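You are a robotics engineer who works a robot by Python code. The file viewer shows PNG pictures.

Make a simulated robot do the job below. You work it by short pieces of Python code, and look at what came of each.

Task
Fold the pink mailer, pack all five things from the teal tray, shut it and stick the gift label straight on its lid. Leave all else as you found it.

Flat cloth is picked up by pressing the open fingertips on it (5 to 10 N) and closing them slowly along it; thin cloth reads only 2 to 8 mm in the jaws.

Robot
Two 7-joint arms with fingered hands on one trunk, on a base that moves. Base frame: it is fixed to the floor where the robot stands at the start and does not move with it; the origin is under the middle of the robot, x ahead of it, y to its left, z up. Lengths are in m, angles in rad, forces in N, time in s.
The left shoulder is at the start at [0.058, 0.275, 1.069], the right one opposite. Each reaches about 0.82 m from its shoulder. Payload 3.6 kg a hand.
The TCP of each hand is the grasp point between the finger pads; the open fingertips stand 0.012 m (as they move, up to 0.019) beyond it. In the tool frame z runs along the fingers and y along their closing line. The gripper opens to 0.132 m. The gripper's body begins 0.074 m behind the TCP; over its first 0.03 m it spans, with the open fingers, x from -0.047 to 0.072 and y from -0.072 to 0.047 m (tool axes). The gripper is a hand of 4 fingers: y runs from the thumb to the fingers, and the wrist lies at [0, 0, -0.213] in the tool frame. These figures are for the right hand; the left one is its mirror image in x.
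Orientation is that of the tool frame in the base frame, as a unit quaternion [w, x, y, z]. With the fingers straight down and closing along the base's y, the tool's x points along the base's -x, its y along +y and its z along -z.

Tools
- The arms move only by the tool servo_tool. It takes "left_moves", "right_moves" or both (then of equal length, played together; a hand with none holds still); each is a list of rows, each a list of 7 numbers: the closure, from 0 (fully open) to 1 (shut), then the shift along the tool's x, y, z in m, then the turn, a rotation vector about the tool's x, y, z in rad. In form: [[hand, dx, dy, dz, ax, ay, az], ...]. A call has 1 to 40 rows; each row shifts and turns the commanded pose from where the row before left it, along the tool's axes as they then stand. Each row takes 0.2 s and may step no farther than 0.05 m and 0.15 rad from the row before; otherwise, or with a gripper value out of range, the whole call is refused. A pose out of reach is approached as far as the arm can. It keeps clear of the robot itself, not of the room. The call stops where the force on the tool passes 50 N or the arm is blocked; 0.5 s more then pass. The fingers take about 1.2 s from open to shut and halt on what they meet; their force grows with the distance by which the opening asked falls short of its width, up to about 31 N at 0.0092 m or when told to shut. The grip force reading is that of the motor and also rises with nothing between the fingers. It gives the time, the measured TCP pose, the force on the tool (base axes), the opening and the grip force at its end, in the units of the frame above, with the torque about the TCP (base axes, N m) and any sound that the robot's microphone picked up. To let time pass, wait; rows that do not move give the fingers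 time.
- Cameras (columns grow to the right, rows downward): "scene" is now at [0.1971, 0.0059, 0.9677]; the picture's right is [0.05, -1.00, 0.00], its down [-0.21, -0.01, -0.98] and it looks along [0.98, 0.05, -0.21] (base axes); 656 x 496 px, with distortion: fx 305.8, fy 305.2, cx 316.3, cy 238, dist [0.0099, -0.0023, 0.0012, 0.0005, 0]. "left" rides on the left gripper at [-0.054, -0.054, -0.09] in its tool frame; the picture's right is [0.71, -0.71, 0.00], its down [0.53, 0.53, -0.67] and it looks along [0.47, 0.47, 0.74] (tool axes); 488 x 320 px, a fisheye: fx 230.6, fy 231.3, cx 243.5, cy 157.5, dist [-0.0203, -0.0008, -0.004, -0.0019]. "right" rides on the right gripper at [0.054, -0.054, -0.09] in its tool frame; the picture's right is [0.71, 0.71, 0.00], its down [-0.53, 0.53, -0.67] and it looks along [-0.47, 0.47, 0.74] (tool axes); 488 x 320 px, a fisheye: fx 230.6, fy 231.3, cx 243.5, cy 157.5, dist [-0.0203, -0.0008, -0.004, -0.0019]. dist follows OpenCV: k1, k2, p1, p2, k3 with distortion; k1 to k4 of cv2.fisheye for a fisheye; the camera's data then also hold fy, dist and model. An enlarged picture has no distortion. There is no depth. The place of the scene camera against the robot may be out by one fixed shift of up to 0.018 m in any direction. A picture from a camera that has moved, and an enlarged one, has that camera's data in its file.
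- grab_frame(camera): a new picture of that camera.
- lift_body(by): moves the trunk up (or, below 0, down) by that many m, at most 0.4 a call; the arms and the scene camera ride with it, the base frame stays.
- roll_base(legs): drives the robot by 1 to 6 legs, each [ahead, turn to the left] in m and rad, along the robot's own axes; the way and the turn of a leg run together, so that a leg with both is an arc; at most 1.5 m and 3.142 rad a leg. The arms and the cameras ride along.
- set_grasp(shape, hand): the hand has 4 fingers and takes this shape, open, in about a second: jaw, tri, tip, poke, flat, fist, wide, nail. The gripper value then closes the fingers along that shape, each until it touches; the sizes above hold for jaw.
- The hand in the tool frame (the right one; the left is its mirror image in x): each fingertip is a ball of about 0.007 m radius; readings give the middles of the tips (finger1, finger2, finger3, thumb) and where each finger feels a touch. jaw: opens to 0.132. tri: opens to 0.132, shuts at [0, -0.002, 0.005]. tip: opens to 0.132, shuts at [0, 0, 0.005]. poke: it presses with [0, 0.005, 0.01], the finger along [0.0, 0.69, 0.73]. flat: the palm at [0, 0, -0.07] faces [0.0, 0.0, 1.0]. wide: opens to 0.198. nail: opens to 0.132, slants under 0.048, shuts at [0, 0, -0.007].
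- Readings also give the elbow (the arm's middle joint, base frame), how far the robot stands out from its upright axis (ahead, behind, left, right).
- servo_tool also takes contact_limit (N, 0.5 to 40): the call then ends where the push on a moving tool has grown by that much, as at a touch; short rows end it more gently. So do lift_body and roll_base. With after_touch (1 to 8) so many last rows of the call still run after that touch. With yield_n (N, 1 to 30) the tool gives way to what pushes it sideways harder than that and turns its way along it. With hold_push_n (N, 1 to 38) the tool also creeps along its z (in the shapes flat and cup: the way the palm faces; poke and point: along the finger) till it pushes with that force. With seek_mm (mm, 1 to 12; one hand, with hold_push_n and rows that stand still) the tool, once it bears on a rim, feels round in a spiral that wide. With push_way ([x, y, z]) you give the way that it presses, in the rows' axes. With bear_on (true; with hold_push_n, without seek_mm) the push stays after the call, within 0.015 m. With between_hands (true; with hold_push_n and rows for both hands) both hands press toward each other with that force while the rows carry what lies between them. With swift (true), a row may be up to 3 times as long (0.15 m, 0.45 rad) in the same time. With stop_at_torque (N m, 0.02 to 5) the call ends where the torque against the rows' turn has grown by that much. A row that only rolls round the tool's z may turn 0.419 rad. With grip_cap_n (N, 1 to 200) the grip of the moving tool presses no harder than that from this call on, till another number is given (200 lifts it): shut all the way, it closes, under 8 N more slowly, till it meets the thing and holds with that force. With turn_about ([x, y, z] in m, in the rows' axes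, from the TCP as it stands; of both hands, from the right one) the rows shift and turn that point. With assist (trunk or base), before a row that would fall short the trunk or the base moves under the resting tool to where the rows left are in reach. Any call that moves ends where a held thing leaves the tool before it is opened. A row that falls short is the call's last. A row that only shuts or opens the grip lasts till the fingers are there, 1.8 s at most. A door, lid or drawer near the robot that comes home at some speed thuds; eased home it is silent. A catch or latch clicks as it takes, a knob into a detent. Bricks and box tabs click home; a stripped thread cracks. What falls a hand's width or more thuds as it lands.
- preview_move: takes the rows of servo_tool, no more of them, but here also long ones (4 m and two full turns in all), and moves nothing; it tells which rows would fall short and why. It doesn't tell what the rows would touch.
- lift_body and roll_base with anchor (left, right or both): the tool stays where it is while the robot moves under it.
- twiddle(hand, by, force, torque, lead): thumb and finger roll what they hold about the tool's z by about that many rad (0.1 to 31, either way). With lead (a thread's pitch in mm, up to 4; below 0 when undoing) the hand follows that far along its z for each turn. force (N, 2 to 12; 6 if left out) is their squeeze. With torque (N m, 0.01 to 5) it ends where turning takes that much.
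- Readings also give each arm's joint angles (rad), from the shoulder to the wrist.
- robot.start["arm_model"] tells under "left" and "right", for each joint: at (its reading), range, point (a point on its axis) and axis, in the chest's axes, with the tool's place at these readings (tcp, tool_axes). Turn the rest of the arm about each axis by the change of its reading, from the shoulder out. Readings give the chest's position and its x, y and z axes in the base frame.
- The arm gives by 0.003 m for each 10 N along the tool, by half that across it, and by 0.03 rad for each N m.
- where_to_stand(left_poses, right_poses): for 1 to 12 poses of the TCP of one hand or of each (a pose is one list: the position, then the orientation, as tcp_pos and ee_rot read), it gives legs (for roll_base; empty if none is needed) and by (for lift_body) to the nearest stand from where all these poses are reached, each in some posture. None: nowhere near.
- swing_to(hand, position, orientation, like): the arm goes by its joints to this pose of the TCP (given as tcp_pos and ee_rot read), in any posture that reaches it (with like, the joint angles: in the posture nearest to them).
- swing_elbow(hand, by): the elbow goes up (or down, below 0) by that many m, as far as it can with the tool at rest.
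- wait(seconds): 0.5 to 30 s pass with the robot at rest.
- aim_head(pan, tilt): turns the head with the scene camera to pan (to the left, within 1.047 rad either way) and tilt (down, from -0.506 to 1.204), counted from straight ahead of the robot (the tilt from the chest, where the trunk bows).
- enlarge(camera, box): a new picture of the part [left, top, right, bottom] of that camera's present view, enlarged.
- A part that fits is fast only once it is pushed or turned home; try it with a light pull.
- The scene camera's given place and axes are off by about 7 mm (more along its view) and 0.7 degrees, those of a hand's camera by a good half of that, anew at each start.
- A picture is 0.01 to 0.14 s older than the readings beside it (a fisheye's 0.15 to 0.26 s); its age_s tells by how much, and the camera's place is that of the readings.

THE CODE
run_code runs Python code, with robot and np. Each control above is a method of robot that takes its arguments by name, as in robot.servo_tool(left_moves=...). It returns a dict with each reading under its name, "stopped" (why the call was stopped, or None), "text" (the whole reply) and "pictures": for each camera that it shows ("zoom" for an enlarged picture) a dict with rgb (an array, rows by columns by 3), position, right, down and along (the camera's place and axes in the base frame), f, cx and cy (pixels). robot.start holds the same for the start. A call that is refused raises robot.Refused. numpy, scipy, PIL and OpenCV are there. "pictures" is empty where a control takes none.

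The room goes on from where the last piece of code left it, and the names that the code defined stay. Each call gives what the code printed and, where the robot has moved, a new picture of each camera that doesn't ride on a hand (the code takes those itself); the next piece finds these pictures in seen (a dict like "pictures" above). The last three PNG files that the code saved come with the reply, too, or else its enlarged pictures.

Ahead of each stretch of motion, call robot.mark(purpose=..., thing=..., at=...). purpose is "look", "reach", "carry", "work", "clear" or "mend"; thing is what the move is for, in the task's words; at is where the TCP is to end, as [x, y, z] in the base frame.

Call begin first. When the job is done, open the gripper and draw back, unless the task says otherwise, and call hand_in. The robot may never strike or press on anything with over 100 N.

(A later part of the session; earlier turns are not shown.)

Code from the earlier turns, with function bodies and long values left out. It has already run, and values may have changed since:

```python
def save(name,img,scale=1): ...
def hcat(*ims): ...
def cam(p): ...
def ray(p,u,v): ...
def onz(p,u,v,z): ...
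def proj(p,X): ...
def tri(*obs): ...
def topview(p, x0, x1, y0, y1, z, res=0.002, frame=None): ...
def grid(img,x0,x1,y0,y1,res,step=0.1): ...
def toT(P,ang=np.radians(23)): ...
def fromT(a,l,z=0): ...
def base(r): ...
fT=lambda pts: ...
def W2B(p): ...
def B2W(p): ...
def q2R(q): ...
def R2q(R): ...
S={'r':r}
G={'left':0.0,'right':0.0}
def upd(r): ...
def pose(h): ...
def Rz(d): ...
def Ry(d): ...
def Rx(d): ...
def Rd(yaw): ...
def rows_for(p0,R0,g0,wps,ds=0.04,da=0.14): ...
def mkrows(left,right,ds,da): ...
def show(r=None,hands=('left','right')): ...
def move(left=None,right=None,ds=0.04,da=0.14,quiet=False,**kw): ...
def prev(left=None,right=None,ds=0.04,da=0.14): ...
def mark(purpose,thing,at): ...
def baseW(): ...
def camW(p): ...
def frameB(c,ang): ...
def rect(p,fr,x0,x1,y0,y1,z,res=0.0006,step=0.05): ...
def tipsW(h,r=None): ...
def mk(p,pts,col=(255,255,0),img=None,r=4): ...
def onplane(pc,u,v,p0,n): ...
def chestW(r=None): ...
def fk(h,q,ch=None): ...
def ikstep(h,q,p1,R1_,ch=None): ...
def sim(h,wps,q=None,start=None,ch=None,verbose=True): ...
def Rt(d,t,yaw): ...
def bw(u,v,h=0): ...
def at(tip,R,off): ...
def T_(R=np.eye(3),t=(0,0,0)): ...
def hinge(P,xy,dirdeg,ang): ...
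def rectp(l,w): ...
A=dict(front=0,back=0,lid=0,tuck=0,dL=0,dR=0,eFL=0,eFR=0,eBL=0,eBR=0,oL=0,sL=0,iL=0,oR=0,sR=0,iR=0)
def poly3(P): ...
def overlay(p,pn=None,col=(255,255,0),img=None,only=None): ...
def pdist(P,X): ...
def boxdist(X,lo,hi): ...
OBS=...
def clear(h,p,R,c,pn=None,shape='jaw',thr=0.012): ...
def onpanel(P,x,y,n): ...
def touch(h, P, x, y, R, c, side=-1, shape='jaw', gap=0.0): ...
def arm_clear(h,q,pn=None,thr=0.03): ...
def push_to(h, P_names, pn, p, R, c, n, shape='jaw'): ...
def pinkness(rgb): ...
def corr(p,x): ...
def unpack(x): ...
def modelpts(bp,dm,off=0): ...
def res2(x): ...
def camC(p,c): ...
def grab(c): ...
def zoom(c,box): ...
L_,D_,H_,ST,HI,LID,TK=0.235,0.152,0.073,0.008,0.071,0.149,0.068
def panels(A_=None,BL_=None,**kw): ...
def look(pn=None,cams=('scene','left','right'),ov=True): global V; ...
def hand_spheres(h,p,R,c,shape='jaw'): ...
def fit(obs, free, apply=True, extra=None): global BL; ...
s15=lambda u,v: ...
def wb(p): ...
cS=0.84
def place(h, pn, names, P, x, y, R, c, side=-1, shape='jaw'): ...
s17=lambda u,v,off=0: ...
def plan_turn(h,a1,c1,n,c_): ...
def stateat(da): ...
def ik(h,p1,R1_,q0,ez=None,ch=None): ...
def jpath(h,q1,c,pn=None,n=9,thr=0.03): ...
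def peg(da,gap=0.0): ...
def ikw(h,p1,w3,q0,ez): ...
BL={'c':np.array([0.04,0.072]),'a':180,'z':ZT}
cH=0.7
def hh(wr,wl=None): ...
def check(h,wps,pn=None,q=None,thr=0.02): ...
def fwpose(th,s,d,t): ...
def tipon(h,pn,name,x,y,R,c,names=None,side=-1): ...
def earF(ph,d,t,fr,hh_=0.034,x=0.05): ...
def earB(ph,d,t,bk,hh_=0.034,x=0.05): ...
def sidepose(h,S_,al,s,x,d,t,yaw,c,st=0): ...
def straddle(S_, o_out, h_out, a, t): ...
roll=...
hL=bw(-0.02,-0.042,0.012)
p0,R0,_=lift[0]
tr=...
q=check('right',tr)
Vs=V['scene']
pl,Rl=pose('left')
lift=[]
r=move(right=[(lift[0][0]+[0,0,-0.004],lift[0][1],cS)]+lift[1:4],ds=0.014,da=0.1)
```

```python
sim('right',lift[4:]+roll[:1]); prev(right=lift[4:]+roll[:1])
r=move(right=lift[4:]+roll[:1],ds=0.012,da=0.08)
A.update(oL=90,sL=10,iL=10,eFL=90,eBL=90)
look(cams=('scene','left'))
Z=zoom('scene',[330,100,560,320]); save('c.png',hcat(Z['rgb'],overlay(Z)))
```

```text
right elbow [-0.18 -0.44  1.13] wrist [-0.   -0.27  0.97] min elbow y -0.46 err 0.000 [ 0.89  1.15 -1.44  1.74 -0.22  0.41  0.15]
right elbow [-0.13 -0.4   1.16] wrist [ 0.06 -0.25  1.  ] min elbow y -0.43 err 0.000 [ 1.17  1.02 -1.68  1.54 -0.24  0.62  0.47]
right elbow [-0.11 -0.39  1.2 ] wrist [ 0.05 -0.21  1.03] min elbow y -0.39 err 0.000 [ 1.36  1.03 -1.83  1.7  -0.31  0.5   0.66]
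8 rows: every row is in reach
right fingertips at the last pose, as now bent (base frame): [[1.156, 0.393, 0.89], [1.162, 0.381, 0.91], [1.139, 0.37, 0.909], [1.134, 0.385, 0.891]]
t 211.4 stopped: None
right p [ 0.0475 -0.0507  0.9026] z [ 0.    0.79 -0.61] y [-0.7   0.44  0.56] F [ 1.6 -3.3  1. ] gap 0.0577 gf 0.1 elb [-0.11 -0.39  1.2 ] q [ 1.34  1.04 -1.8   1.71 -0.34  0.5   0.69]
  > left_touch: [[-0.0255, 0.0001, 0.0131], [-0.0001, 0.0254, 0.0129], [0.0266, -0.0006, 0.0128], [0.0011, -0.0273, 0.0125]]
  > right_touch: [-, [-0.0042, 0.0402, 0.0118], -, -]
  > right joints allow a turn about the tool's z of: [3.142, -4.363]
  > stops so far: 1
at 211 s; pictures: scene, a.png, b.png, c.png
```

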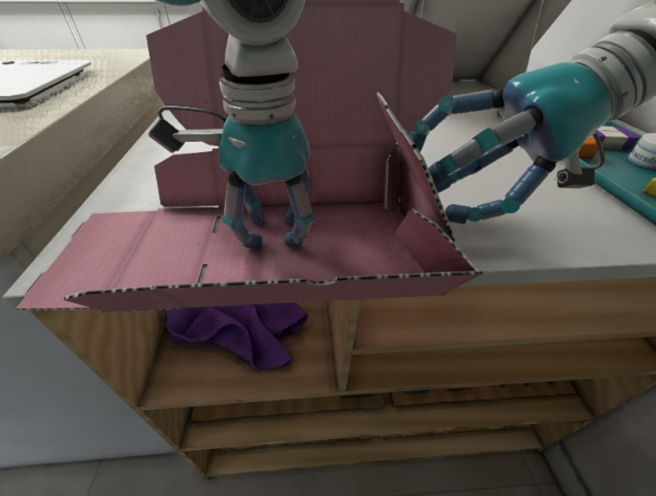

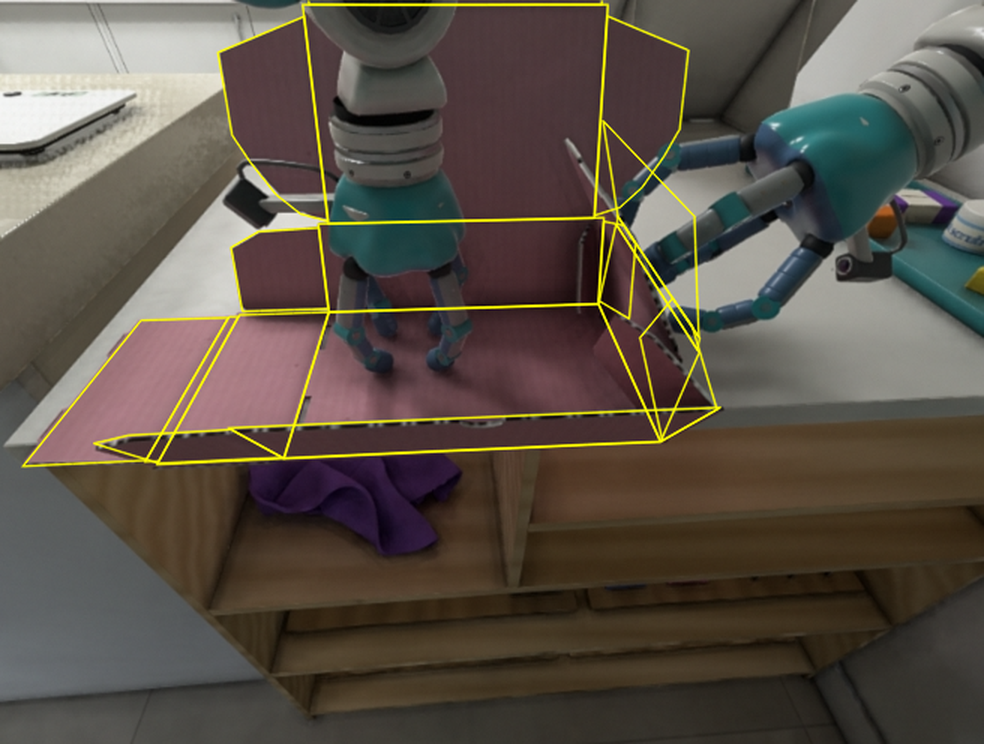

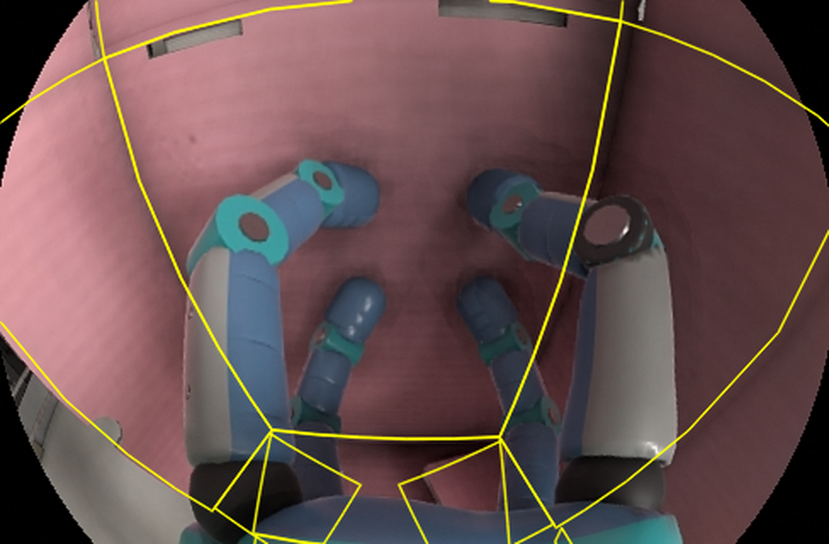

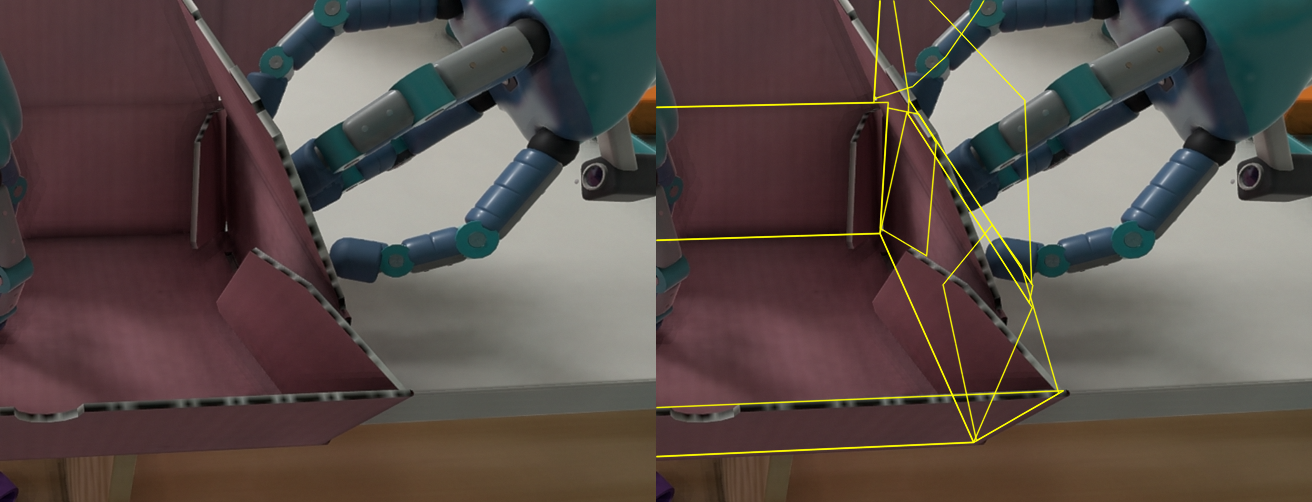

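```python
import inspect
look(panels(oL=107,sL=5,iL=5,eFL=117,eBL=117),ov=False)
print(S['r']['text'])
```

```text
time: 211.4
left_tcp_pos: [1.1888, 0.2292, 0.8345]
left_ee_rot: [0.002, 0.195, 0.981, 0.0]
left_ft_force: [1.5, 0.8, 22.8]
left_still pressing with: 22
left_torque: [-0.2, -0.23, 0.02]
left_finger_gap: 0.0408
left_finger_force: 0.1
left_shape: jaw
left_fingertips: [[-0.0271, -0.0001, 0.005], [0.0008, 0.0268, 0.0054], [0.0272, -0.0007, 0.005], [-0.0004, -0.0262, 0.0048]]
left_touch: [[-0.0255, 0.0001, 0.0131], [-0.0001, 0.0254, 0.0129], [0.0266, -0.0006, 0.0128], [0.0011, -0.0273, 0.0125]]
left_joint angles: [1.405, 0.337, -1.59, 1.302, -1.642, 1.213, 2.044]
left_elbow: [1.3843, 0.0418, 1.1535]
right_tcp_pos: [1.1433, 0.3904, 0.9026]
right_ee_rot: [0.431, 0.747, 0.499, -0.082]
right_ft_force: [-2.8, 2.4, 1.0]
right_torque: [-0.09, -0.11, 0.04]
right_finger_gap: 0.0577
right_finger_force: 0.1
right_shape: jaw
right_fingertips: [[0.0328, 0.0005, 0.006], [-0.0004, 0.0398, 0.0041], [-0.0394, -0.0003, 0.0041], [-0.0002, -0.0344, 0.0055]]
right_touch: [-, [-0.0042, 0.0402, 0.0118], -, -]
right_joint angles: [1.339, 1.042, -1.805, 1.709, -0.344, 0.504, 0.688]
right_elbow: [1.1587, 0.7652, 1.2034]
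right joints allow a turn about the tool's z of: [3.142, -4.363]
trunk travel left (down, up): [-0.473, 0.202]
robot x, y, heading: [1.6035, 0.433, -2.75]
stands out: [0.509, 0.258, 0.354, 0.558]
chest position: [1.6016, 0.4305, 1.1954]
chest axes: [[-0.9238, -0.3825, -0.0145], [0.3825, -0.9239, 0.0006], [-0.0137, -0.005, 0.9999]]
head pan, tilt: [-0.051, 0.721]
stops so far: 1
at 211 s; pictures: a.png, b.png
```

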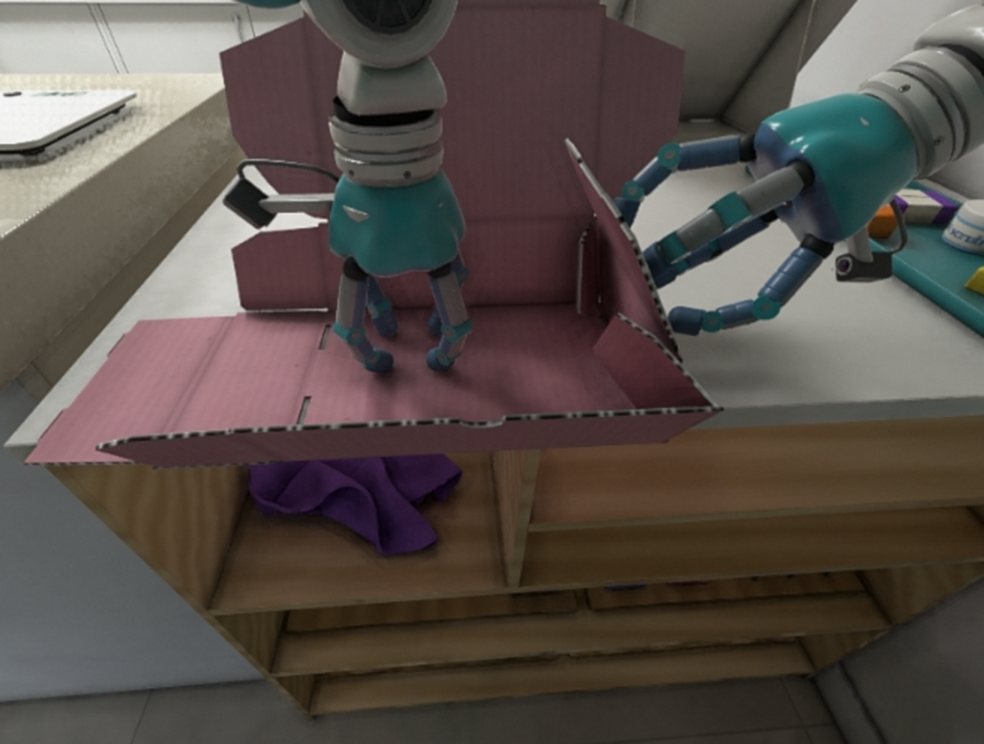

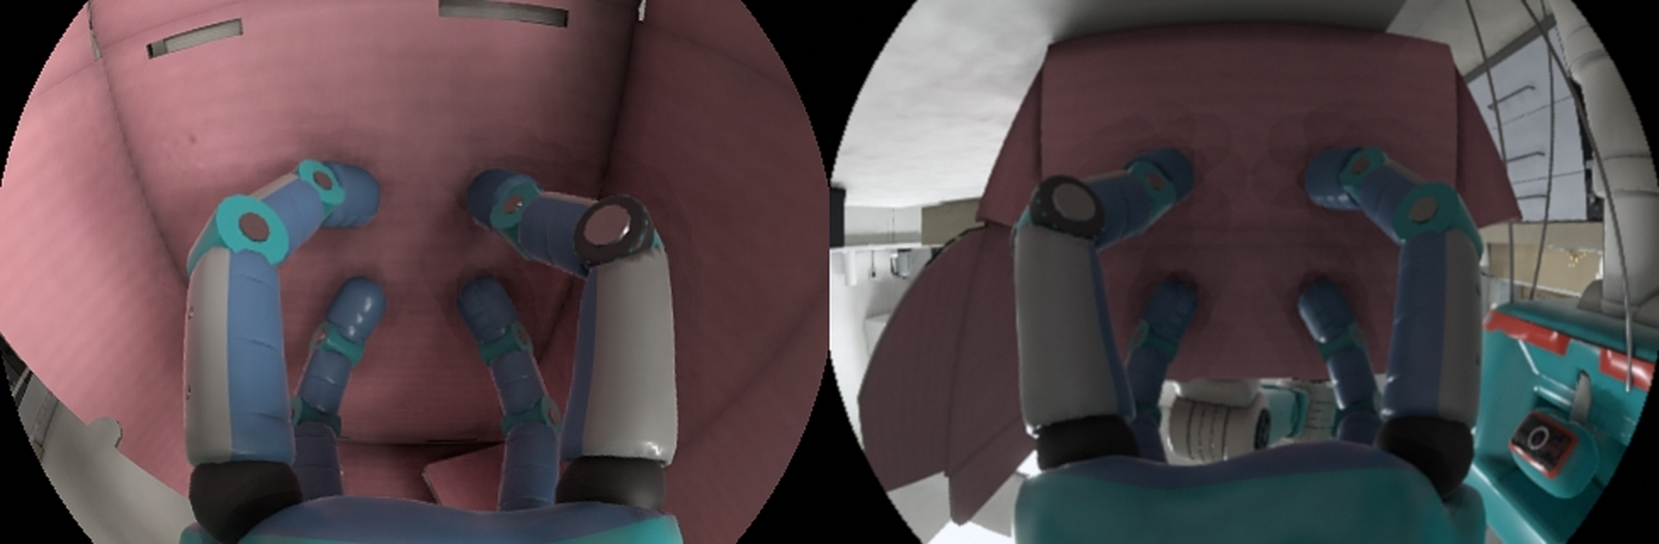

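```python
z1=zoom('scene',[340,80,500,300])
print(z1['rgb'].shape)
pn=panels(oL=107,sL=5,iL=5,eFL=117,eBL=117)
save('a.png',z1['rgb'],1.6)
save('b.png',overlay(z1,pn,only=['oL','sL','iL','eFL','eBL','front','back','base']),1.6)
print(tipsW('right'))
print([wb(t) for t in tipsW('right')])
```

```text
(502, 656, 3)
[[ 0.0237 -0.0599  0.8811]
 [ 0.0198 -0.0298  0.9227]
 [ 0.0758 -0.0306  0.9217]
 [ 0.0717 -0.0614  0.88  ]]
[array([0.0238, 0.1327, 0.0581]), array([0.0276, 0.1027, 0.0997]), array([-0.0283,  0.1035,  0.0987]), array([-0.0242,  0.1342,  0.057 ])]
at 211 s; pictures: a.png, b.png
```

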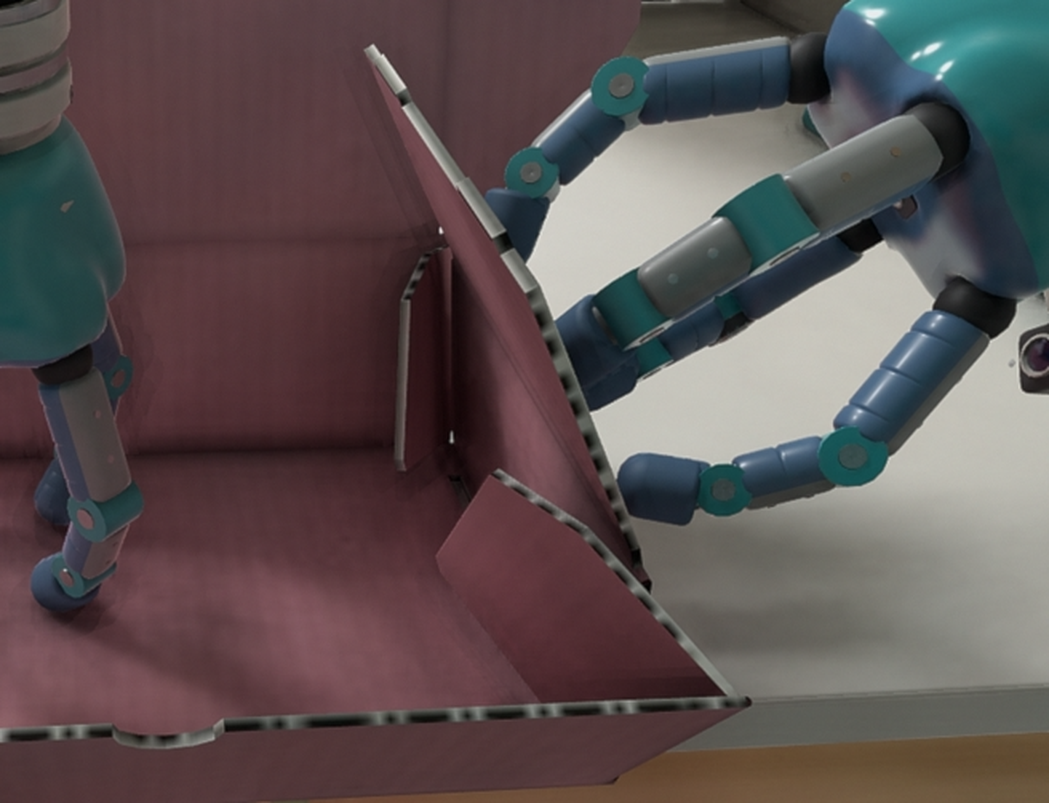

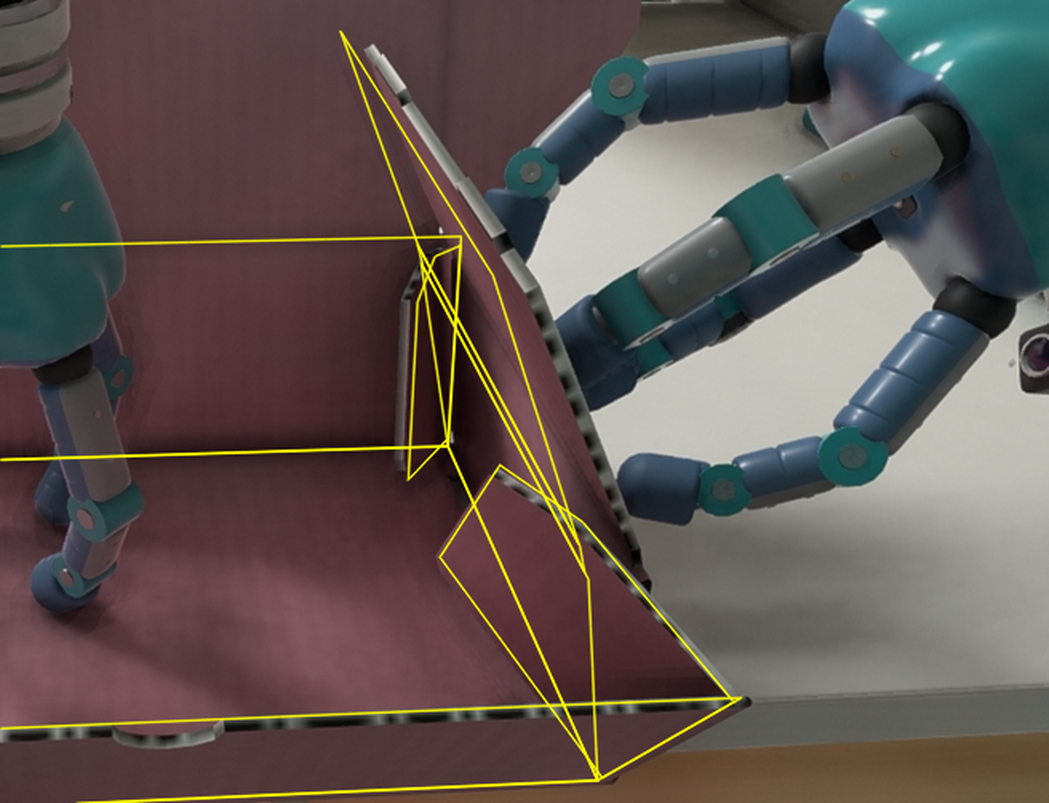

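```python
q=lambda u,v:(u/1.6,v/1.6)
A.update(oL=100,sL=8,iL=8,eFL=117,eBL=117)
# near side of flap: u=+ (front); for 'oL' panel local y: 
pn=panels()
for k in ['oL','iL']:
    print(k,[onpanel(pn[k],*xy,0).round(3) for xy in pn[k][1]])
print(HI,ST,D_,L_,H_)
z2=zoom('scene',[410,170,490,270])
save('a.png',z2['rgb'],1.6)
print(V['right']['position'],V['left']['position'],V['scene']['position'])
```

```text
oL [array([-0.029, -0.045,  0.823]), array([-0.029, -0.032,  0.897]), array([ 0.123, -0.032,  0.897]), array([ 0.123, -0.045,  0.823])]
iL [array([-0.025, -0.029,  0.904]), array([-0.025,  0.002,  0.968]), array([0.12 , 0.002, 0.968]), array([ 0.12 , -0.029,  0.904])]
0.071 0.008 0.152 0.235 0.073
[ 0.0485 -0.174   0.8988] [0.0702 0.1938 0.9244] [-0.204   0.0844  1.0565]
at 211 s; pictures: a.png
```

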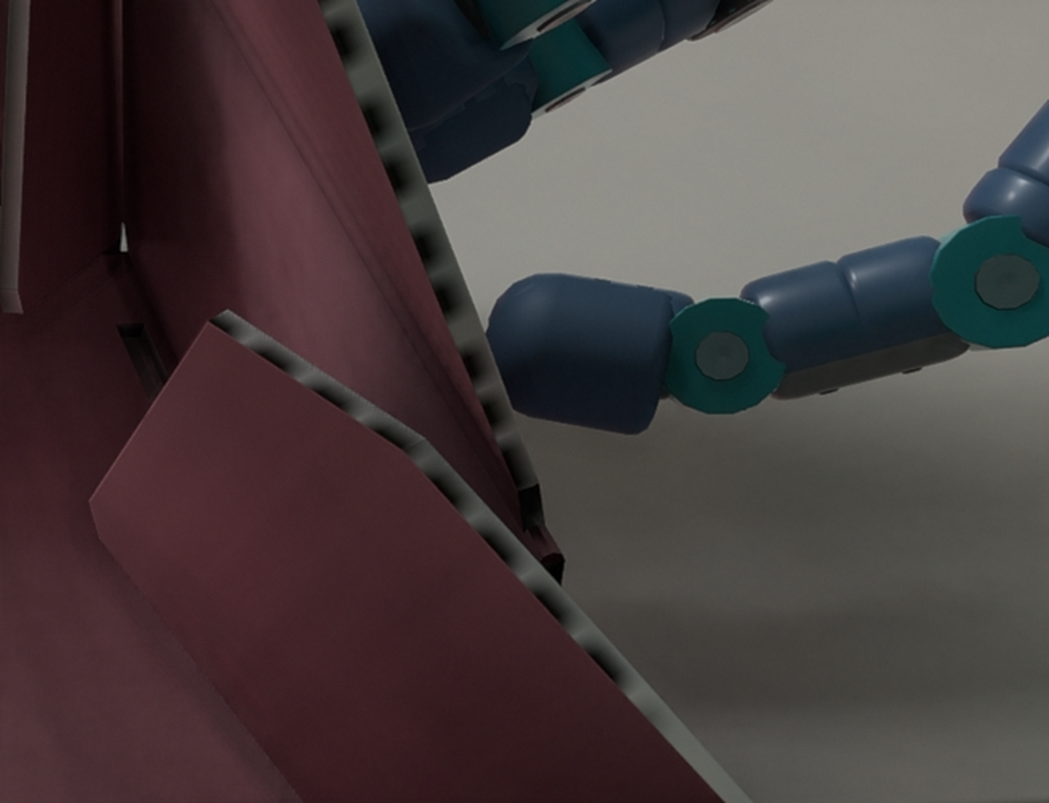

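```python
obs=[(z1,'iL',(0.071,-0.0725),q(533,287)),(z1,'iL',(0.071,0.0725),q(374,52)),(z2,'iL',(0,-0.0725),q(528,487)),(z2,'oL',(0.075,-0.076),q(560,562)),
 (z2,'eFL',(0.072,-0.003),q(92,502)),(z2,'eFL',(0.072,-0.056),q(218,316)),(z2,'eFL',(0.048,-0.068),q(418,447)),(z1,'eBL',(0.072,0.003),q(402,468)),(z1,'eBL',(0.072,0.056),q(404,300)),
 (z1,'front',(0.073,0.1175),q(745,702))]
fit(obs,['oL','sL','iL','eFL','eBL','front','back','cy'],apply=False)
fit(obs,['oL','sL','iL','eFL','eBL','front','back'],apply=True)
pn=panels()
save('b.png',overlay(z1,pn,only=['oL','sL','iL','eFL','eBL','front','back','base']),1.6)
save('a.png',overlay(V['right'],pn),2)
print(clear('right',*pose('right'),G['right'],pn,thr=0.02))
```

```text
{'oL': np.float64(97.5), 'sL': np.float64(24.9), 'iL': np.float64(-1.0), 'eFL': np.float64(119.2), 'eBL': np.float64(120.0), 'front': np.float64(63.5), 'back': np.float64(64.4), 'cy': np.float64(71.8)} res [ 6.  13.1 21.3 22.   3.7  4.5  2.   3.2  3.6  3.5]
{'oL': np.float64(96.7), 'sL': np.float64(25.9), 'iL': np.float64(-1.2), 'eFL': np.float64(118.5), 'eBL': np.float64(119.2), 'front': np.float64(63.0), 'back': np.float64(64.3)} res [ 6.4 13.4 21.9 22.6  1.5  4.4  3.7  3.3  3.6  4.7]
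['oL+/f3tip 13', 'sL-/f3tip 5', 'iL-/f2tip -2']
at 211 s; pictures: b.png, a.png
```

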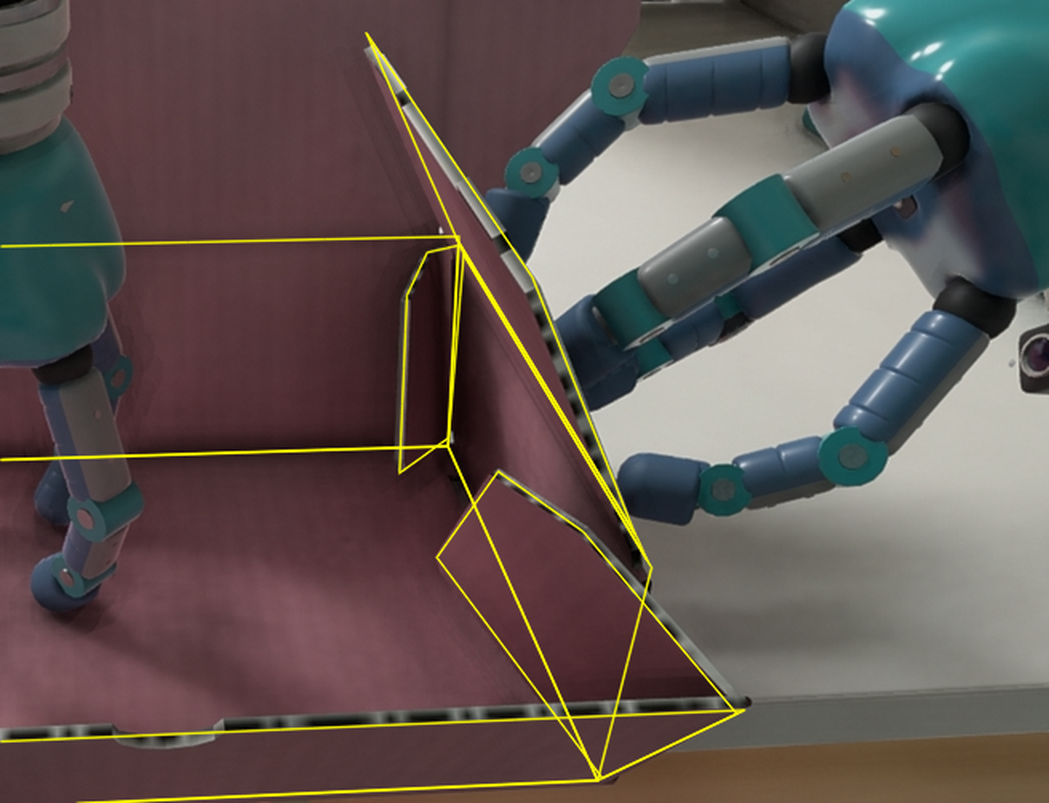

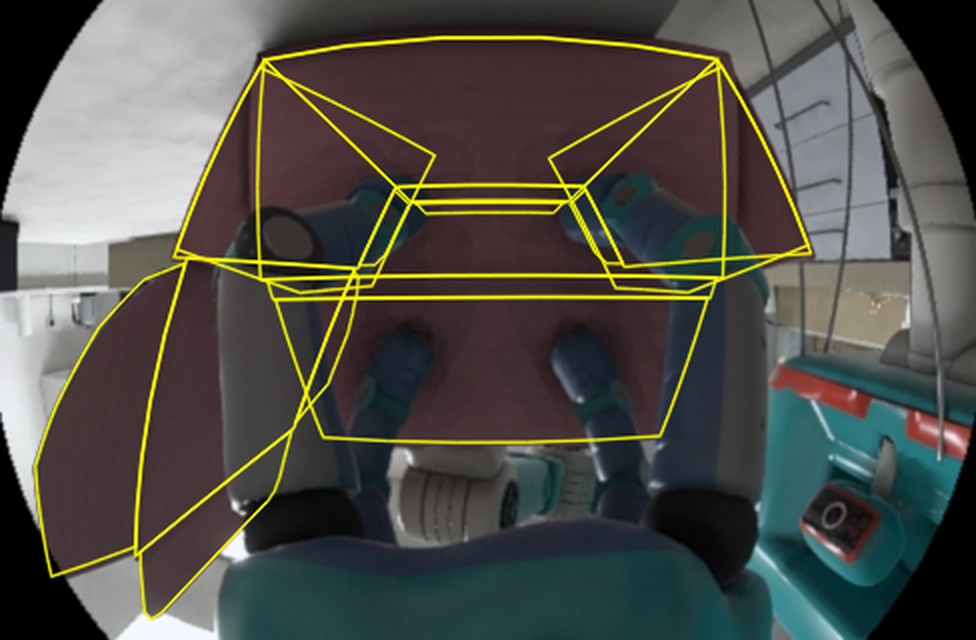

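```python
def dirn(f): f=np.radians(f); return np.array([np.cos(f),np.sin(f)])
def nrm(f): f=np.radians(f); return np.array([np.sin(f),-np.cos(f)])
def rollpose(S_,al,th,d,o_out=0.011,h_out=0.058):
    root=0.075*dirn(al)+0.008*dirn(al+th/2); tip=root+d*dirn(al+th)+0.0085*nrm(al+th)
    v=tip-np.array([o_out,h_out]); a=np.linalg.norm(v)/2; t=np.degrees(np.arctan2(v[1],-v[0]))
    print('th',th,'a %.3f t %.0f'%(a,t),end='')
    return straddle(S_,o_out,h_out,a,t)
st1=[(96,26,0.042),(95,28,0.056),(94,45,0.056),(93,62,0.054),(92,78,0.052),(92,92,0.05)]
w1=[rollpose('L',*s) for s in st1]
qq=None;pv=None
for s,w in zip(st1,w1):
    pn=panels(oL=s[0],sL=s[1]/2,iL=s[1]/2)
    qq=sim('right',[w],q=qq,start=pv); pv=w[:2]
    print('    ',clear('right',*w,pn,thr=0.008),arm_clear('right',qq,pn),hh(w))
prev(right=w1)
```

```text
th 26 a 0.037 t 60   inner tips [-0.025  0.122] c 0.31
th 28 a 0.044 t 60   inner tips [-0.033  0.134] c 0.17
th 45 a 0.044 t 50   inner tips [-0.045  0.125] c 0.17
th 62 a 0.042 t 40   inner tips [-0.054  0.112] c 0.2
th 78 a 0.040 t 30   inner tips [-0.058  0.098] c 0.25
th 92 a 0.038 t 21   inner tips [-0.059  0.085] c 0.3
right elbow [-0.13 -0.4   1.17] wrist [ 0.05 -0.23  1.02] min elbow y -0.40 err 0.000 [ 1.2   1.05 -1.65  1.67 -0.26  0.58  0.56]
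     ['oL-/thtip 8', 'iL-/f3tip -1'] [] Rf3tip/Lbody 82
right elbow [-0.13 -0.4   1.18] wrist [ 0.05 -0.22  1.03] min elbow y -0.40 err 0.000 [ 1.22  1.05 -1.66  1.69 -0.26  0.57  0.58]
     ['oL-/thtip 7', 'iL-/f3tip -1'] [] Rf3tip/Lbody 76
right elbow [-0.1  -0.38  1.22] wrist [ 0.05 -0.19  1.05] min elbow y -0.39 err 0.000 [ 1.44  1.01 -1.86  1.74 -0.37  0.46  0.78]
     ['oL-/thtip 6', 'iL-/f3tip -1'] [] Rf3tip/Lbody 64
right elbow [-0.08 -0.34  1.27] wrist [ 0.05 -0.16  1.08] min elbow y -0.36 err 0.000 [ 1.65  0.91 -2.07  1.77 -0.44  0.38  0.97]
     ['oL-/thtip 5', 'iL-/f3tip -1'] [] Rf3tip/Lbody 55
right elbow [-0.07 -0.29  1.3 ] wrist [ 0.05 -0.13  1.09] min elbow y -0.31 err 0.000 [ 1.81  0.78 -2.24  1.77 -0.47  0.34  1.12]
     ['oL-/thtip 4', 'iL-/f3tip -1'] [] Rf3tip/Lbody 52
right elbow [-0.06 -0.23  1.33] wrist [ 0.05 -0.1   1.1 ] min elbow y -0.26 err 0.000 [ 1.94  0.62 -2.38  1.75 -0.46  0.33  1.25]
     ['oL-/thtip 4', 'iL-/f2tip -1'] [] Rf3/Lbody 53
11 rows: every row is in reach
right fingertips at the last pose, as now bent (base frame): [[1.171, 0.388, 0.886], [1.194, 0.346, 0.906], [1.142, 0.324, 0.906], [1.127, 0.37, 0.886]]
at 211 s; pictures: scene
```

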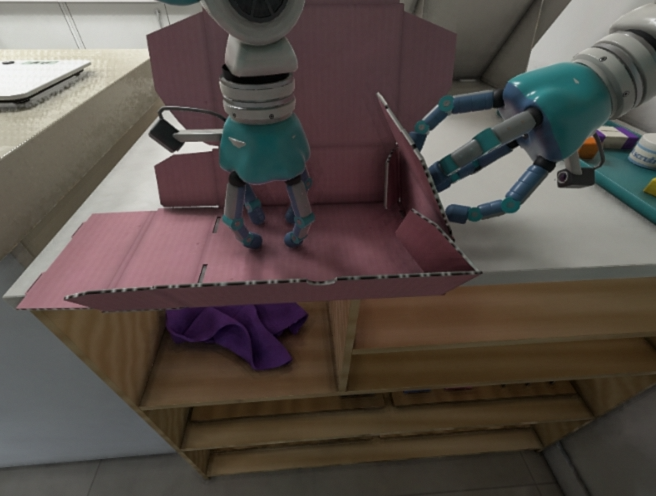

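```python
mark('work','pink mailer: roll the right inner wall over',w1[3][0])
r=move(right=[(*w1[0],2),(*w1[1],2),(*w1[2],2),(*w1[3],2)])
print(r['right_touch'],[wb(t).round(3) for t in tipsW('right')])
z1=zoom('scene',[340,80,500,300])
pn=panels(oL=93,sL=31,iL=31)
save('a.png',hcat(z1['rgb'][:,100:],overlay(z1,pn,only=['oL','sL','iL','eFL','eBL','front','back','base'])[:,100:]),1.4)
```

```text
t 213.6 stopped: None
right p [ 0.0472 -0.0233  0.9122] z [-0.    0.64 -0.77] y [-0.71  0.54  0.45] F [-0.3 -3.6  2.5] gap 0.0818 gf 0.1 elb [-0.08 -0.33  1.27] q [ 1.66  0.91 -2.08  1.78 -0.43  0.37  0.97]
  > left_touch: [[-0.0264, -0.0015, 0.013], [-0.0003, 0.0267, 0.0127], [0.0259, -0.001, 0.0139], [0.0, -0.0281, 0.013]]
  > right_touch: [[0.0424, 0.0038, 0.0124], [0.0046, 0.0388, 0.0122], [-0.0389, -0.0041, 0.0135], -]
  > right joints allow a turn about the tool's z of: [2.967, -4.538]
  > stops so far: 1
[[0.0424, 0.0038, 0.0124], [0.0046, 0.0388, 0.0122], [-0.0389, -0.0041, 0.0135], None] [array([0.03 , 0.114, 0.067]), array([0.029, 0.071, 0.101]), array([-0.027,  0.071,  0.103]), array([-0.03 ,  0.116,  0.065])]
at 214 s; pictures: scene, a.png
```

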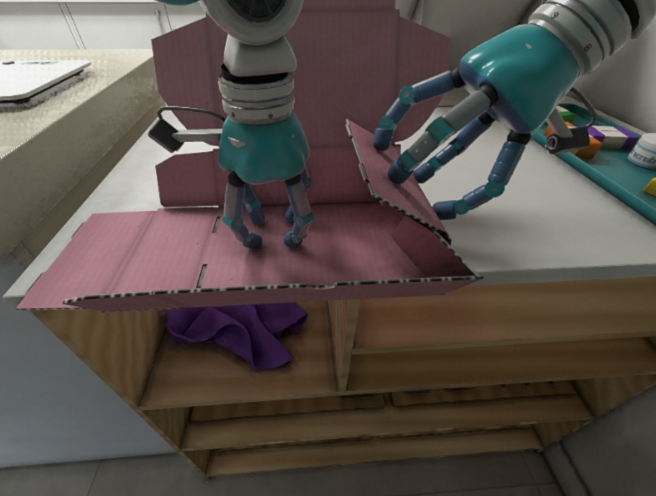

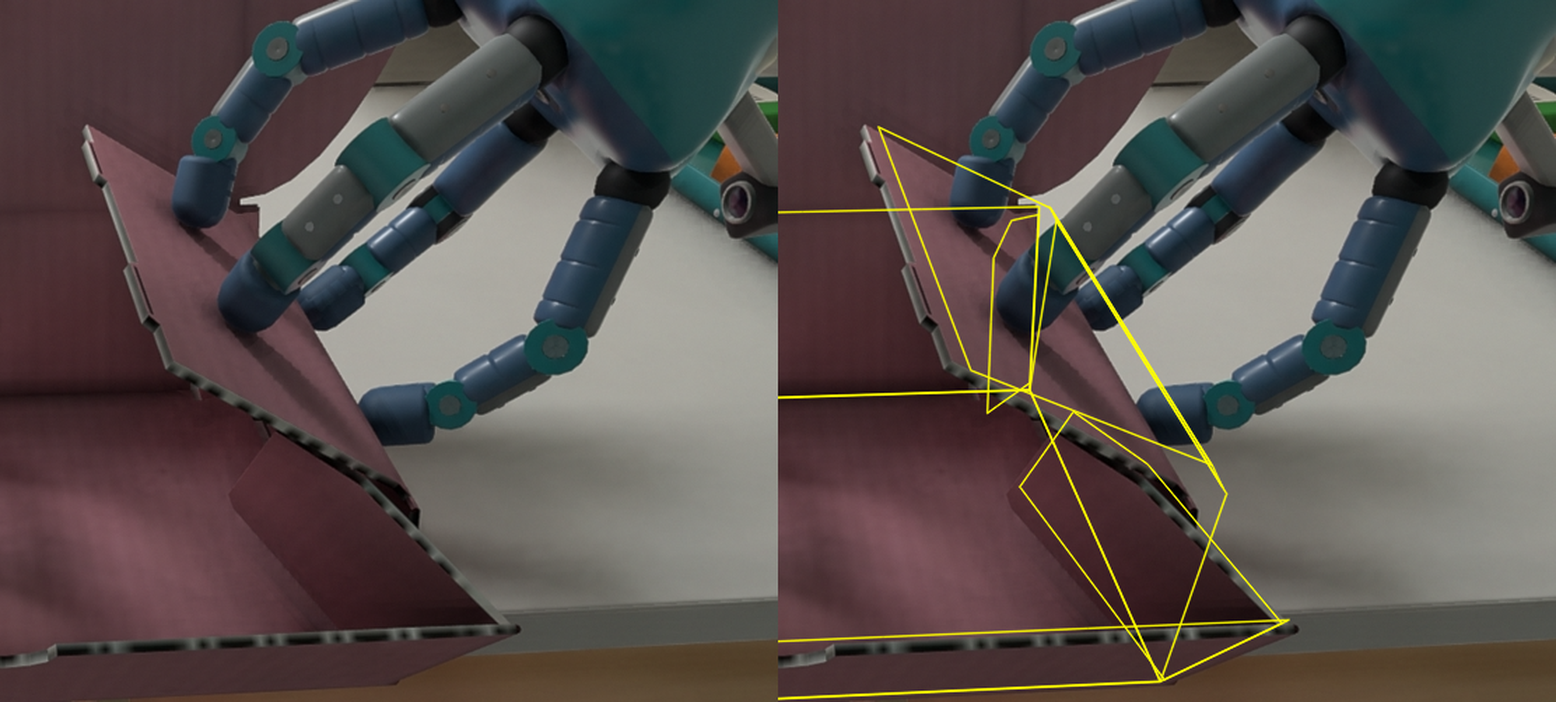

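```python
g=robot.grab_frame(camera='right'); print(g.keys()); print(g['text'][:1500])
look(panels(oL=102,sL=25,iL=25),ov=False)
```

```text
dict_keys(['stopped', 'text', 'taken', 'pictures'])
taken
at 214 s; pictures: a.png, b.png
```

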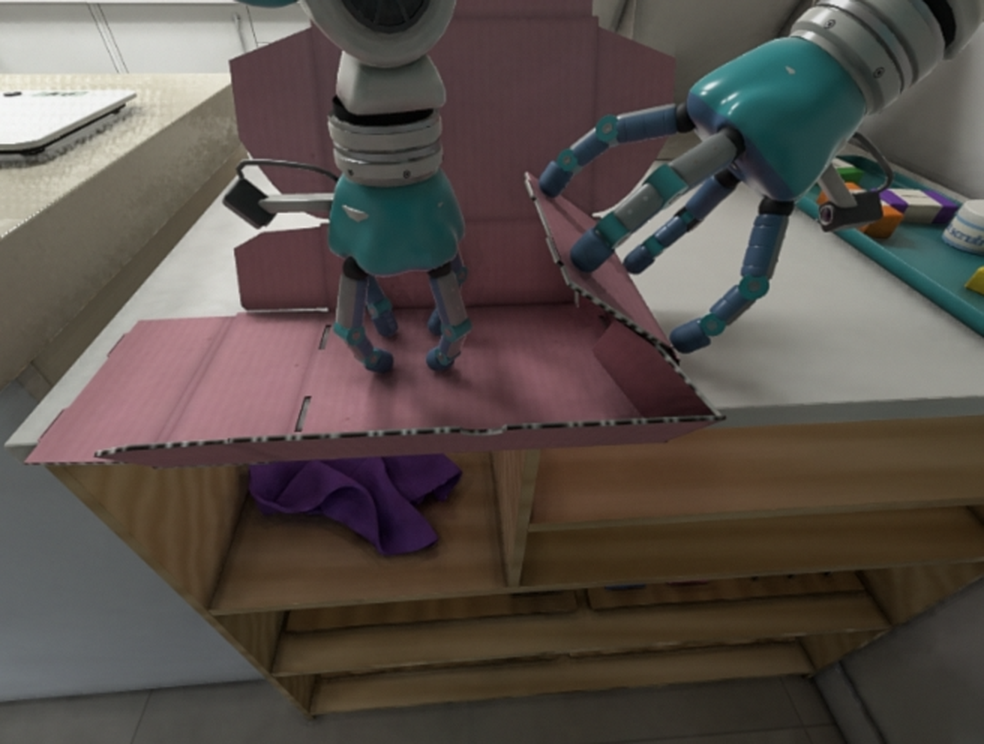

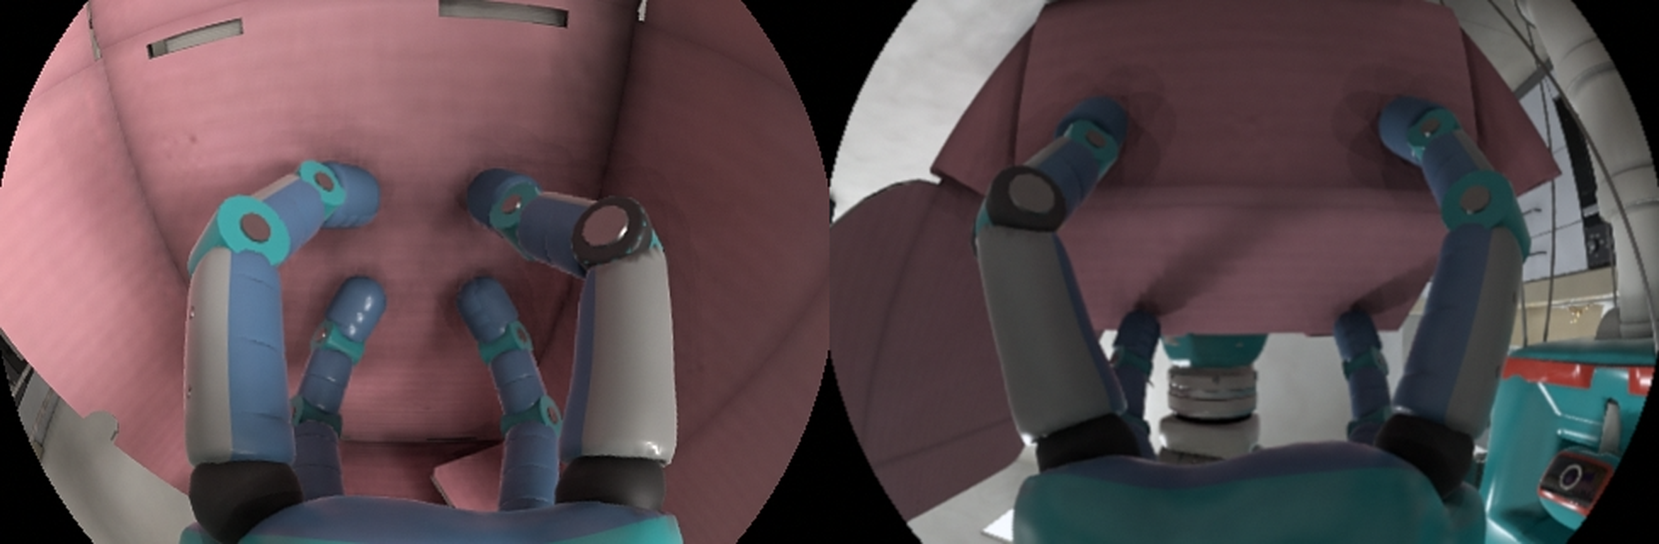

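```python
z1=zoom('scene',[330,100,500,300])
pn=panels(oL=98,sL=25,iL=25,front=60,back=62,eFL=120,eBL=120)
save('a.png',z1['rgb'],1.6)
save('b.png',overlay(z1,pn,only=['oL','sL','iL','eFL','eBL','front','back','base']),1.6)
```

```text
at 214 s; pictures: a.png, b.png
```

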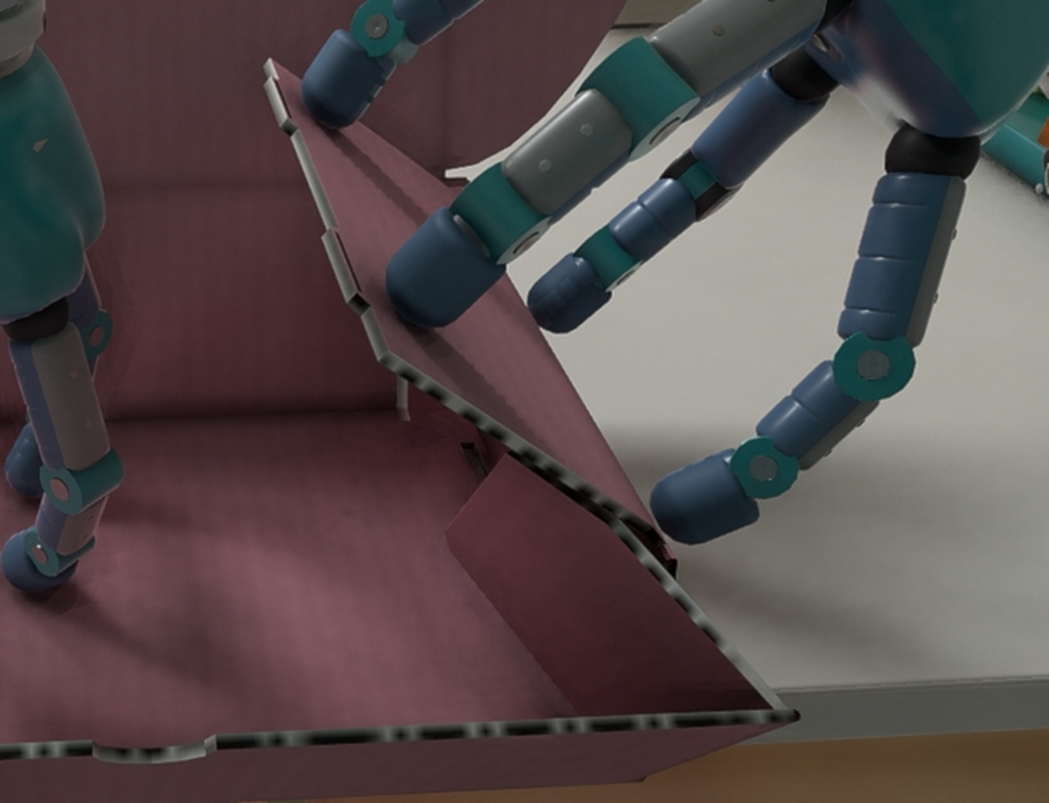

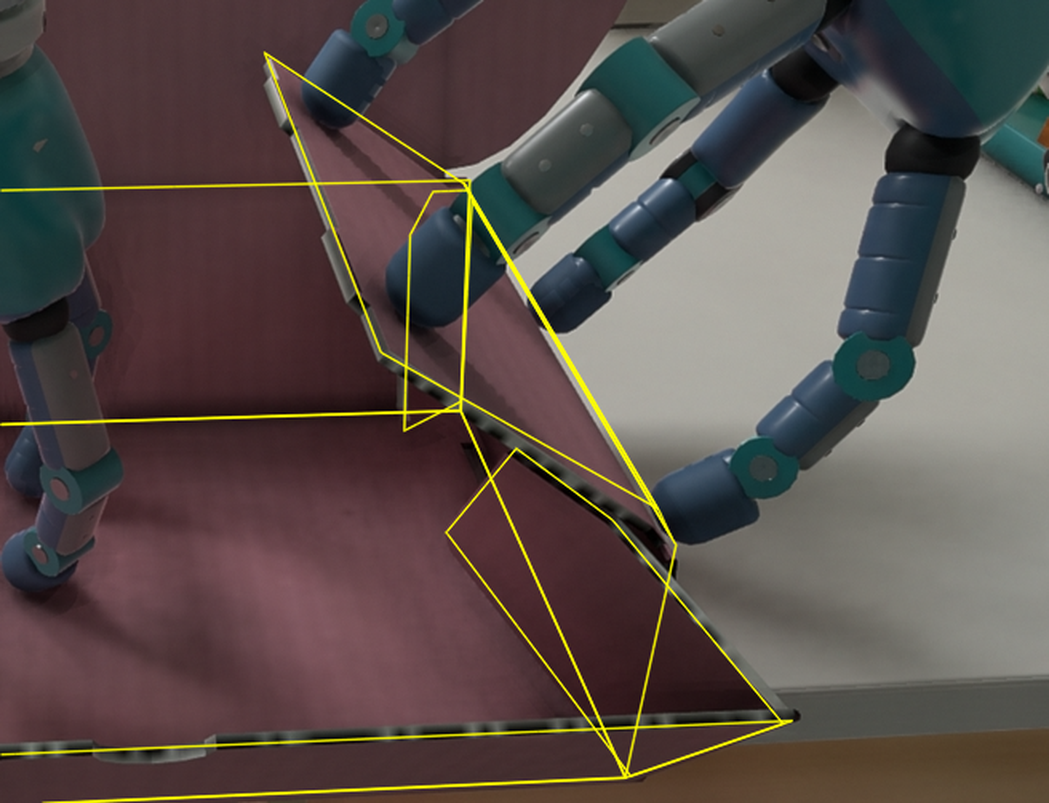

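```python
A.update(oL=98,sL=25,iL=25,front=60,back=62,eFL=121,eBL=121)
st2=[(93,78,0.055),(92,92,0.054),(91,106,0.053)]
w2=[rollpose('L',*s) for s in st2]
qq=None;pv=None
for s,w in zip(st2,w2):
    pn=panels(oL=s[0],sL=s[1]/2,iL=s[1]/2)
    qq=sim('right',[w],q=qq,start=pv); pv=w[:2]
    print('    ',clear('right',*w,pn,thr=0.008),arm_clear('right',qq,pn),hh(w))
mark('work','pink mailer: roll the right inner wall over',w2[-1][0])
r=move(right=[(*w,2) for w in w2])
print([wb(t).round(3) for t in tipsW('right')])
z1=zoom('scene',[330,100,500,300])
pn=panels(oL=91,sL=53,iL=53)
save('a.png',z1['rgb'],1.6)
save('b.png',overlay(z1,pn,only=['oL','sL','iL','eFL','eBL','front','back','base']),1.6)
```

```text
th 78 a 0.042 t 29   inner tips [-0.062  0.098] c 0.21
th 92 a 0.039 t 20   inner tips [-0.063  0.085] c 0.26
th 106 a 0.037 t 11   inner tips [-0.061  0.072] c 0.32
right elbow [-0.07 -0.28  1.31] wrist [ 0.05 -0.12  1.09] min elbow y -0.31 err 0.000 [ 1.85  0.74 -2.28  1.77 -0.46  0.33  1.15]
     ['oL-/thtip 5', 'iL-/f3tip -1'] [] Rf3tip/Lbody 49
right elbow [-0.06 -0.22  1.33] wrist [ 0.05 -0.09  1.1 ] min elbow y -0.25 err 0.000 [ 1.96  0.59 -2.39  1.75 -0.45  0.33  1.27]
     ['oL-/thtip 4', 'iL-/f2tip -1'] [] Rf3/Lbody 50
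right elbow [-0.07 -0.17  1.34] wrist [ 0.05 -0.06  1.1 ] min elbow y -0.20 err 0.000 [ 2.05  0.43 -2.48  1.71 -0.43  0.37  1.37]
     ['oL-/thtip 3', 'iL-/f2tip -1'] [] Rf3/Lbody 49
t 215.7 stopped: None
right p [ 0.0488 -0.0187  0.8958] z [ 0.01  0.2  -0.98] y [-0.71  0.69  0.13] F [-0.9  1.7  7.7] gap 0.0936 gf 0.1 elb [-0.07 -0.17  1.35] q [ 2.06  0.43 -2.48  1.73 -0.42  0.35  1.36]
  > left_touch: [[-0.0261, -0.0011, 0.0131], [-0.0009, 0.0253, 0.0124], [0.0263, -0.001, 0.0127], [-0.0009, -0.0278, 0.0128]]
  > right_touch: [-, [0.0044, 0.0622, 0.0114], [-0.0556, -0.0047, 0.012], -]
  > right joints allow a turn about the tool's z of: [1.745, -4.887]
  > stops so far: 1
[array([0.035, 0.127, 0.059]), array([0.04 , 0.05 , 0.076]), array([-0.039,  0.053,  0.076]), array([-0.038,  0.126,  0.061])]
at 216 s; pictures: scene, a.png, b.png
```

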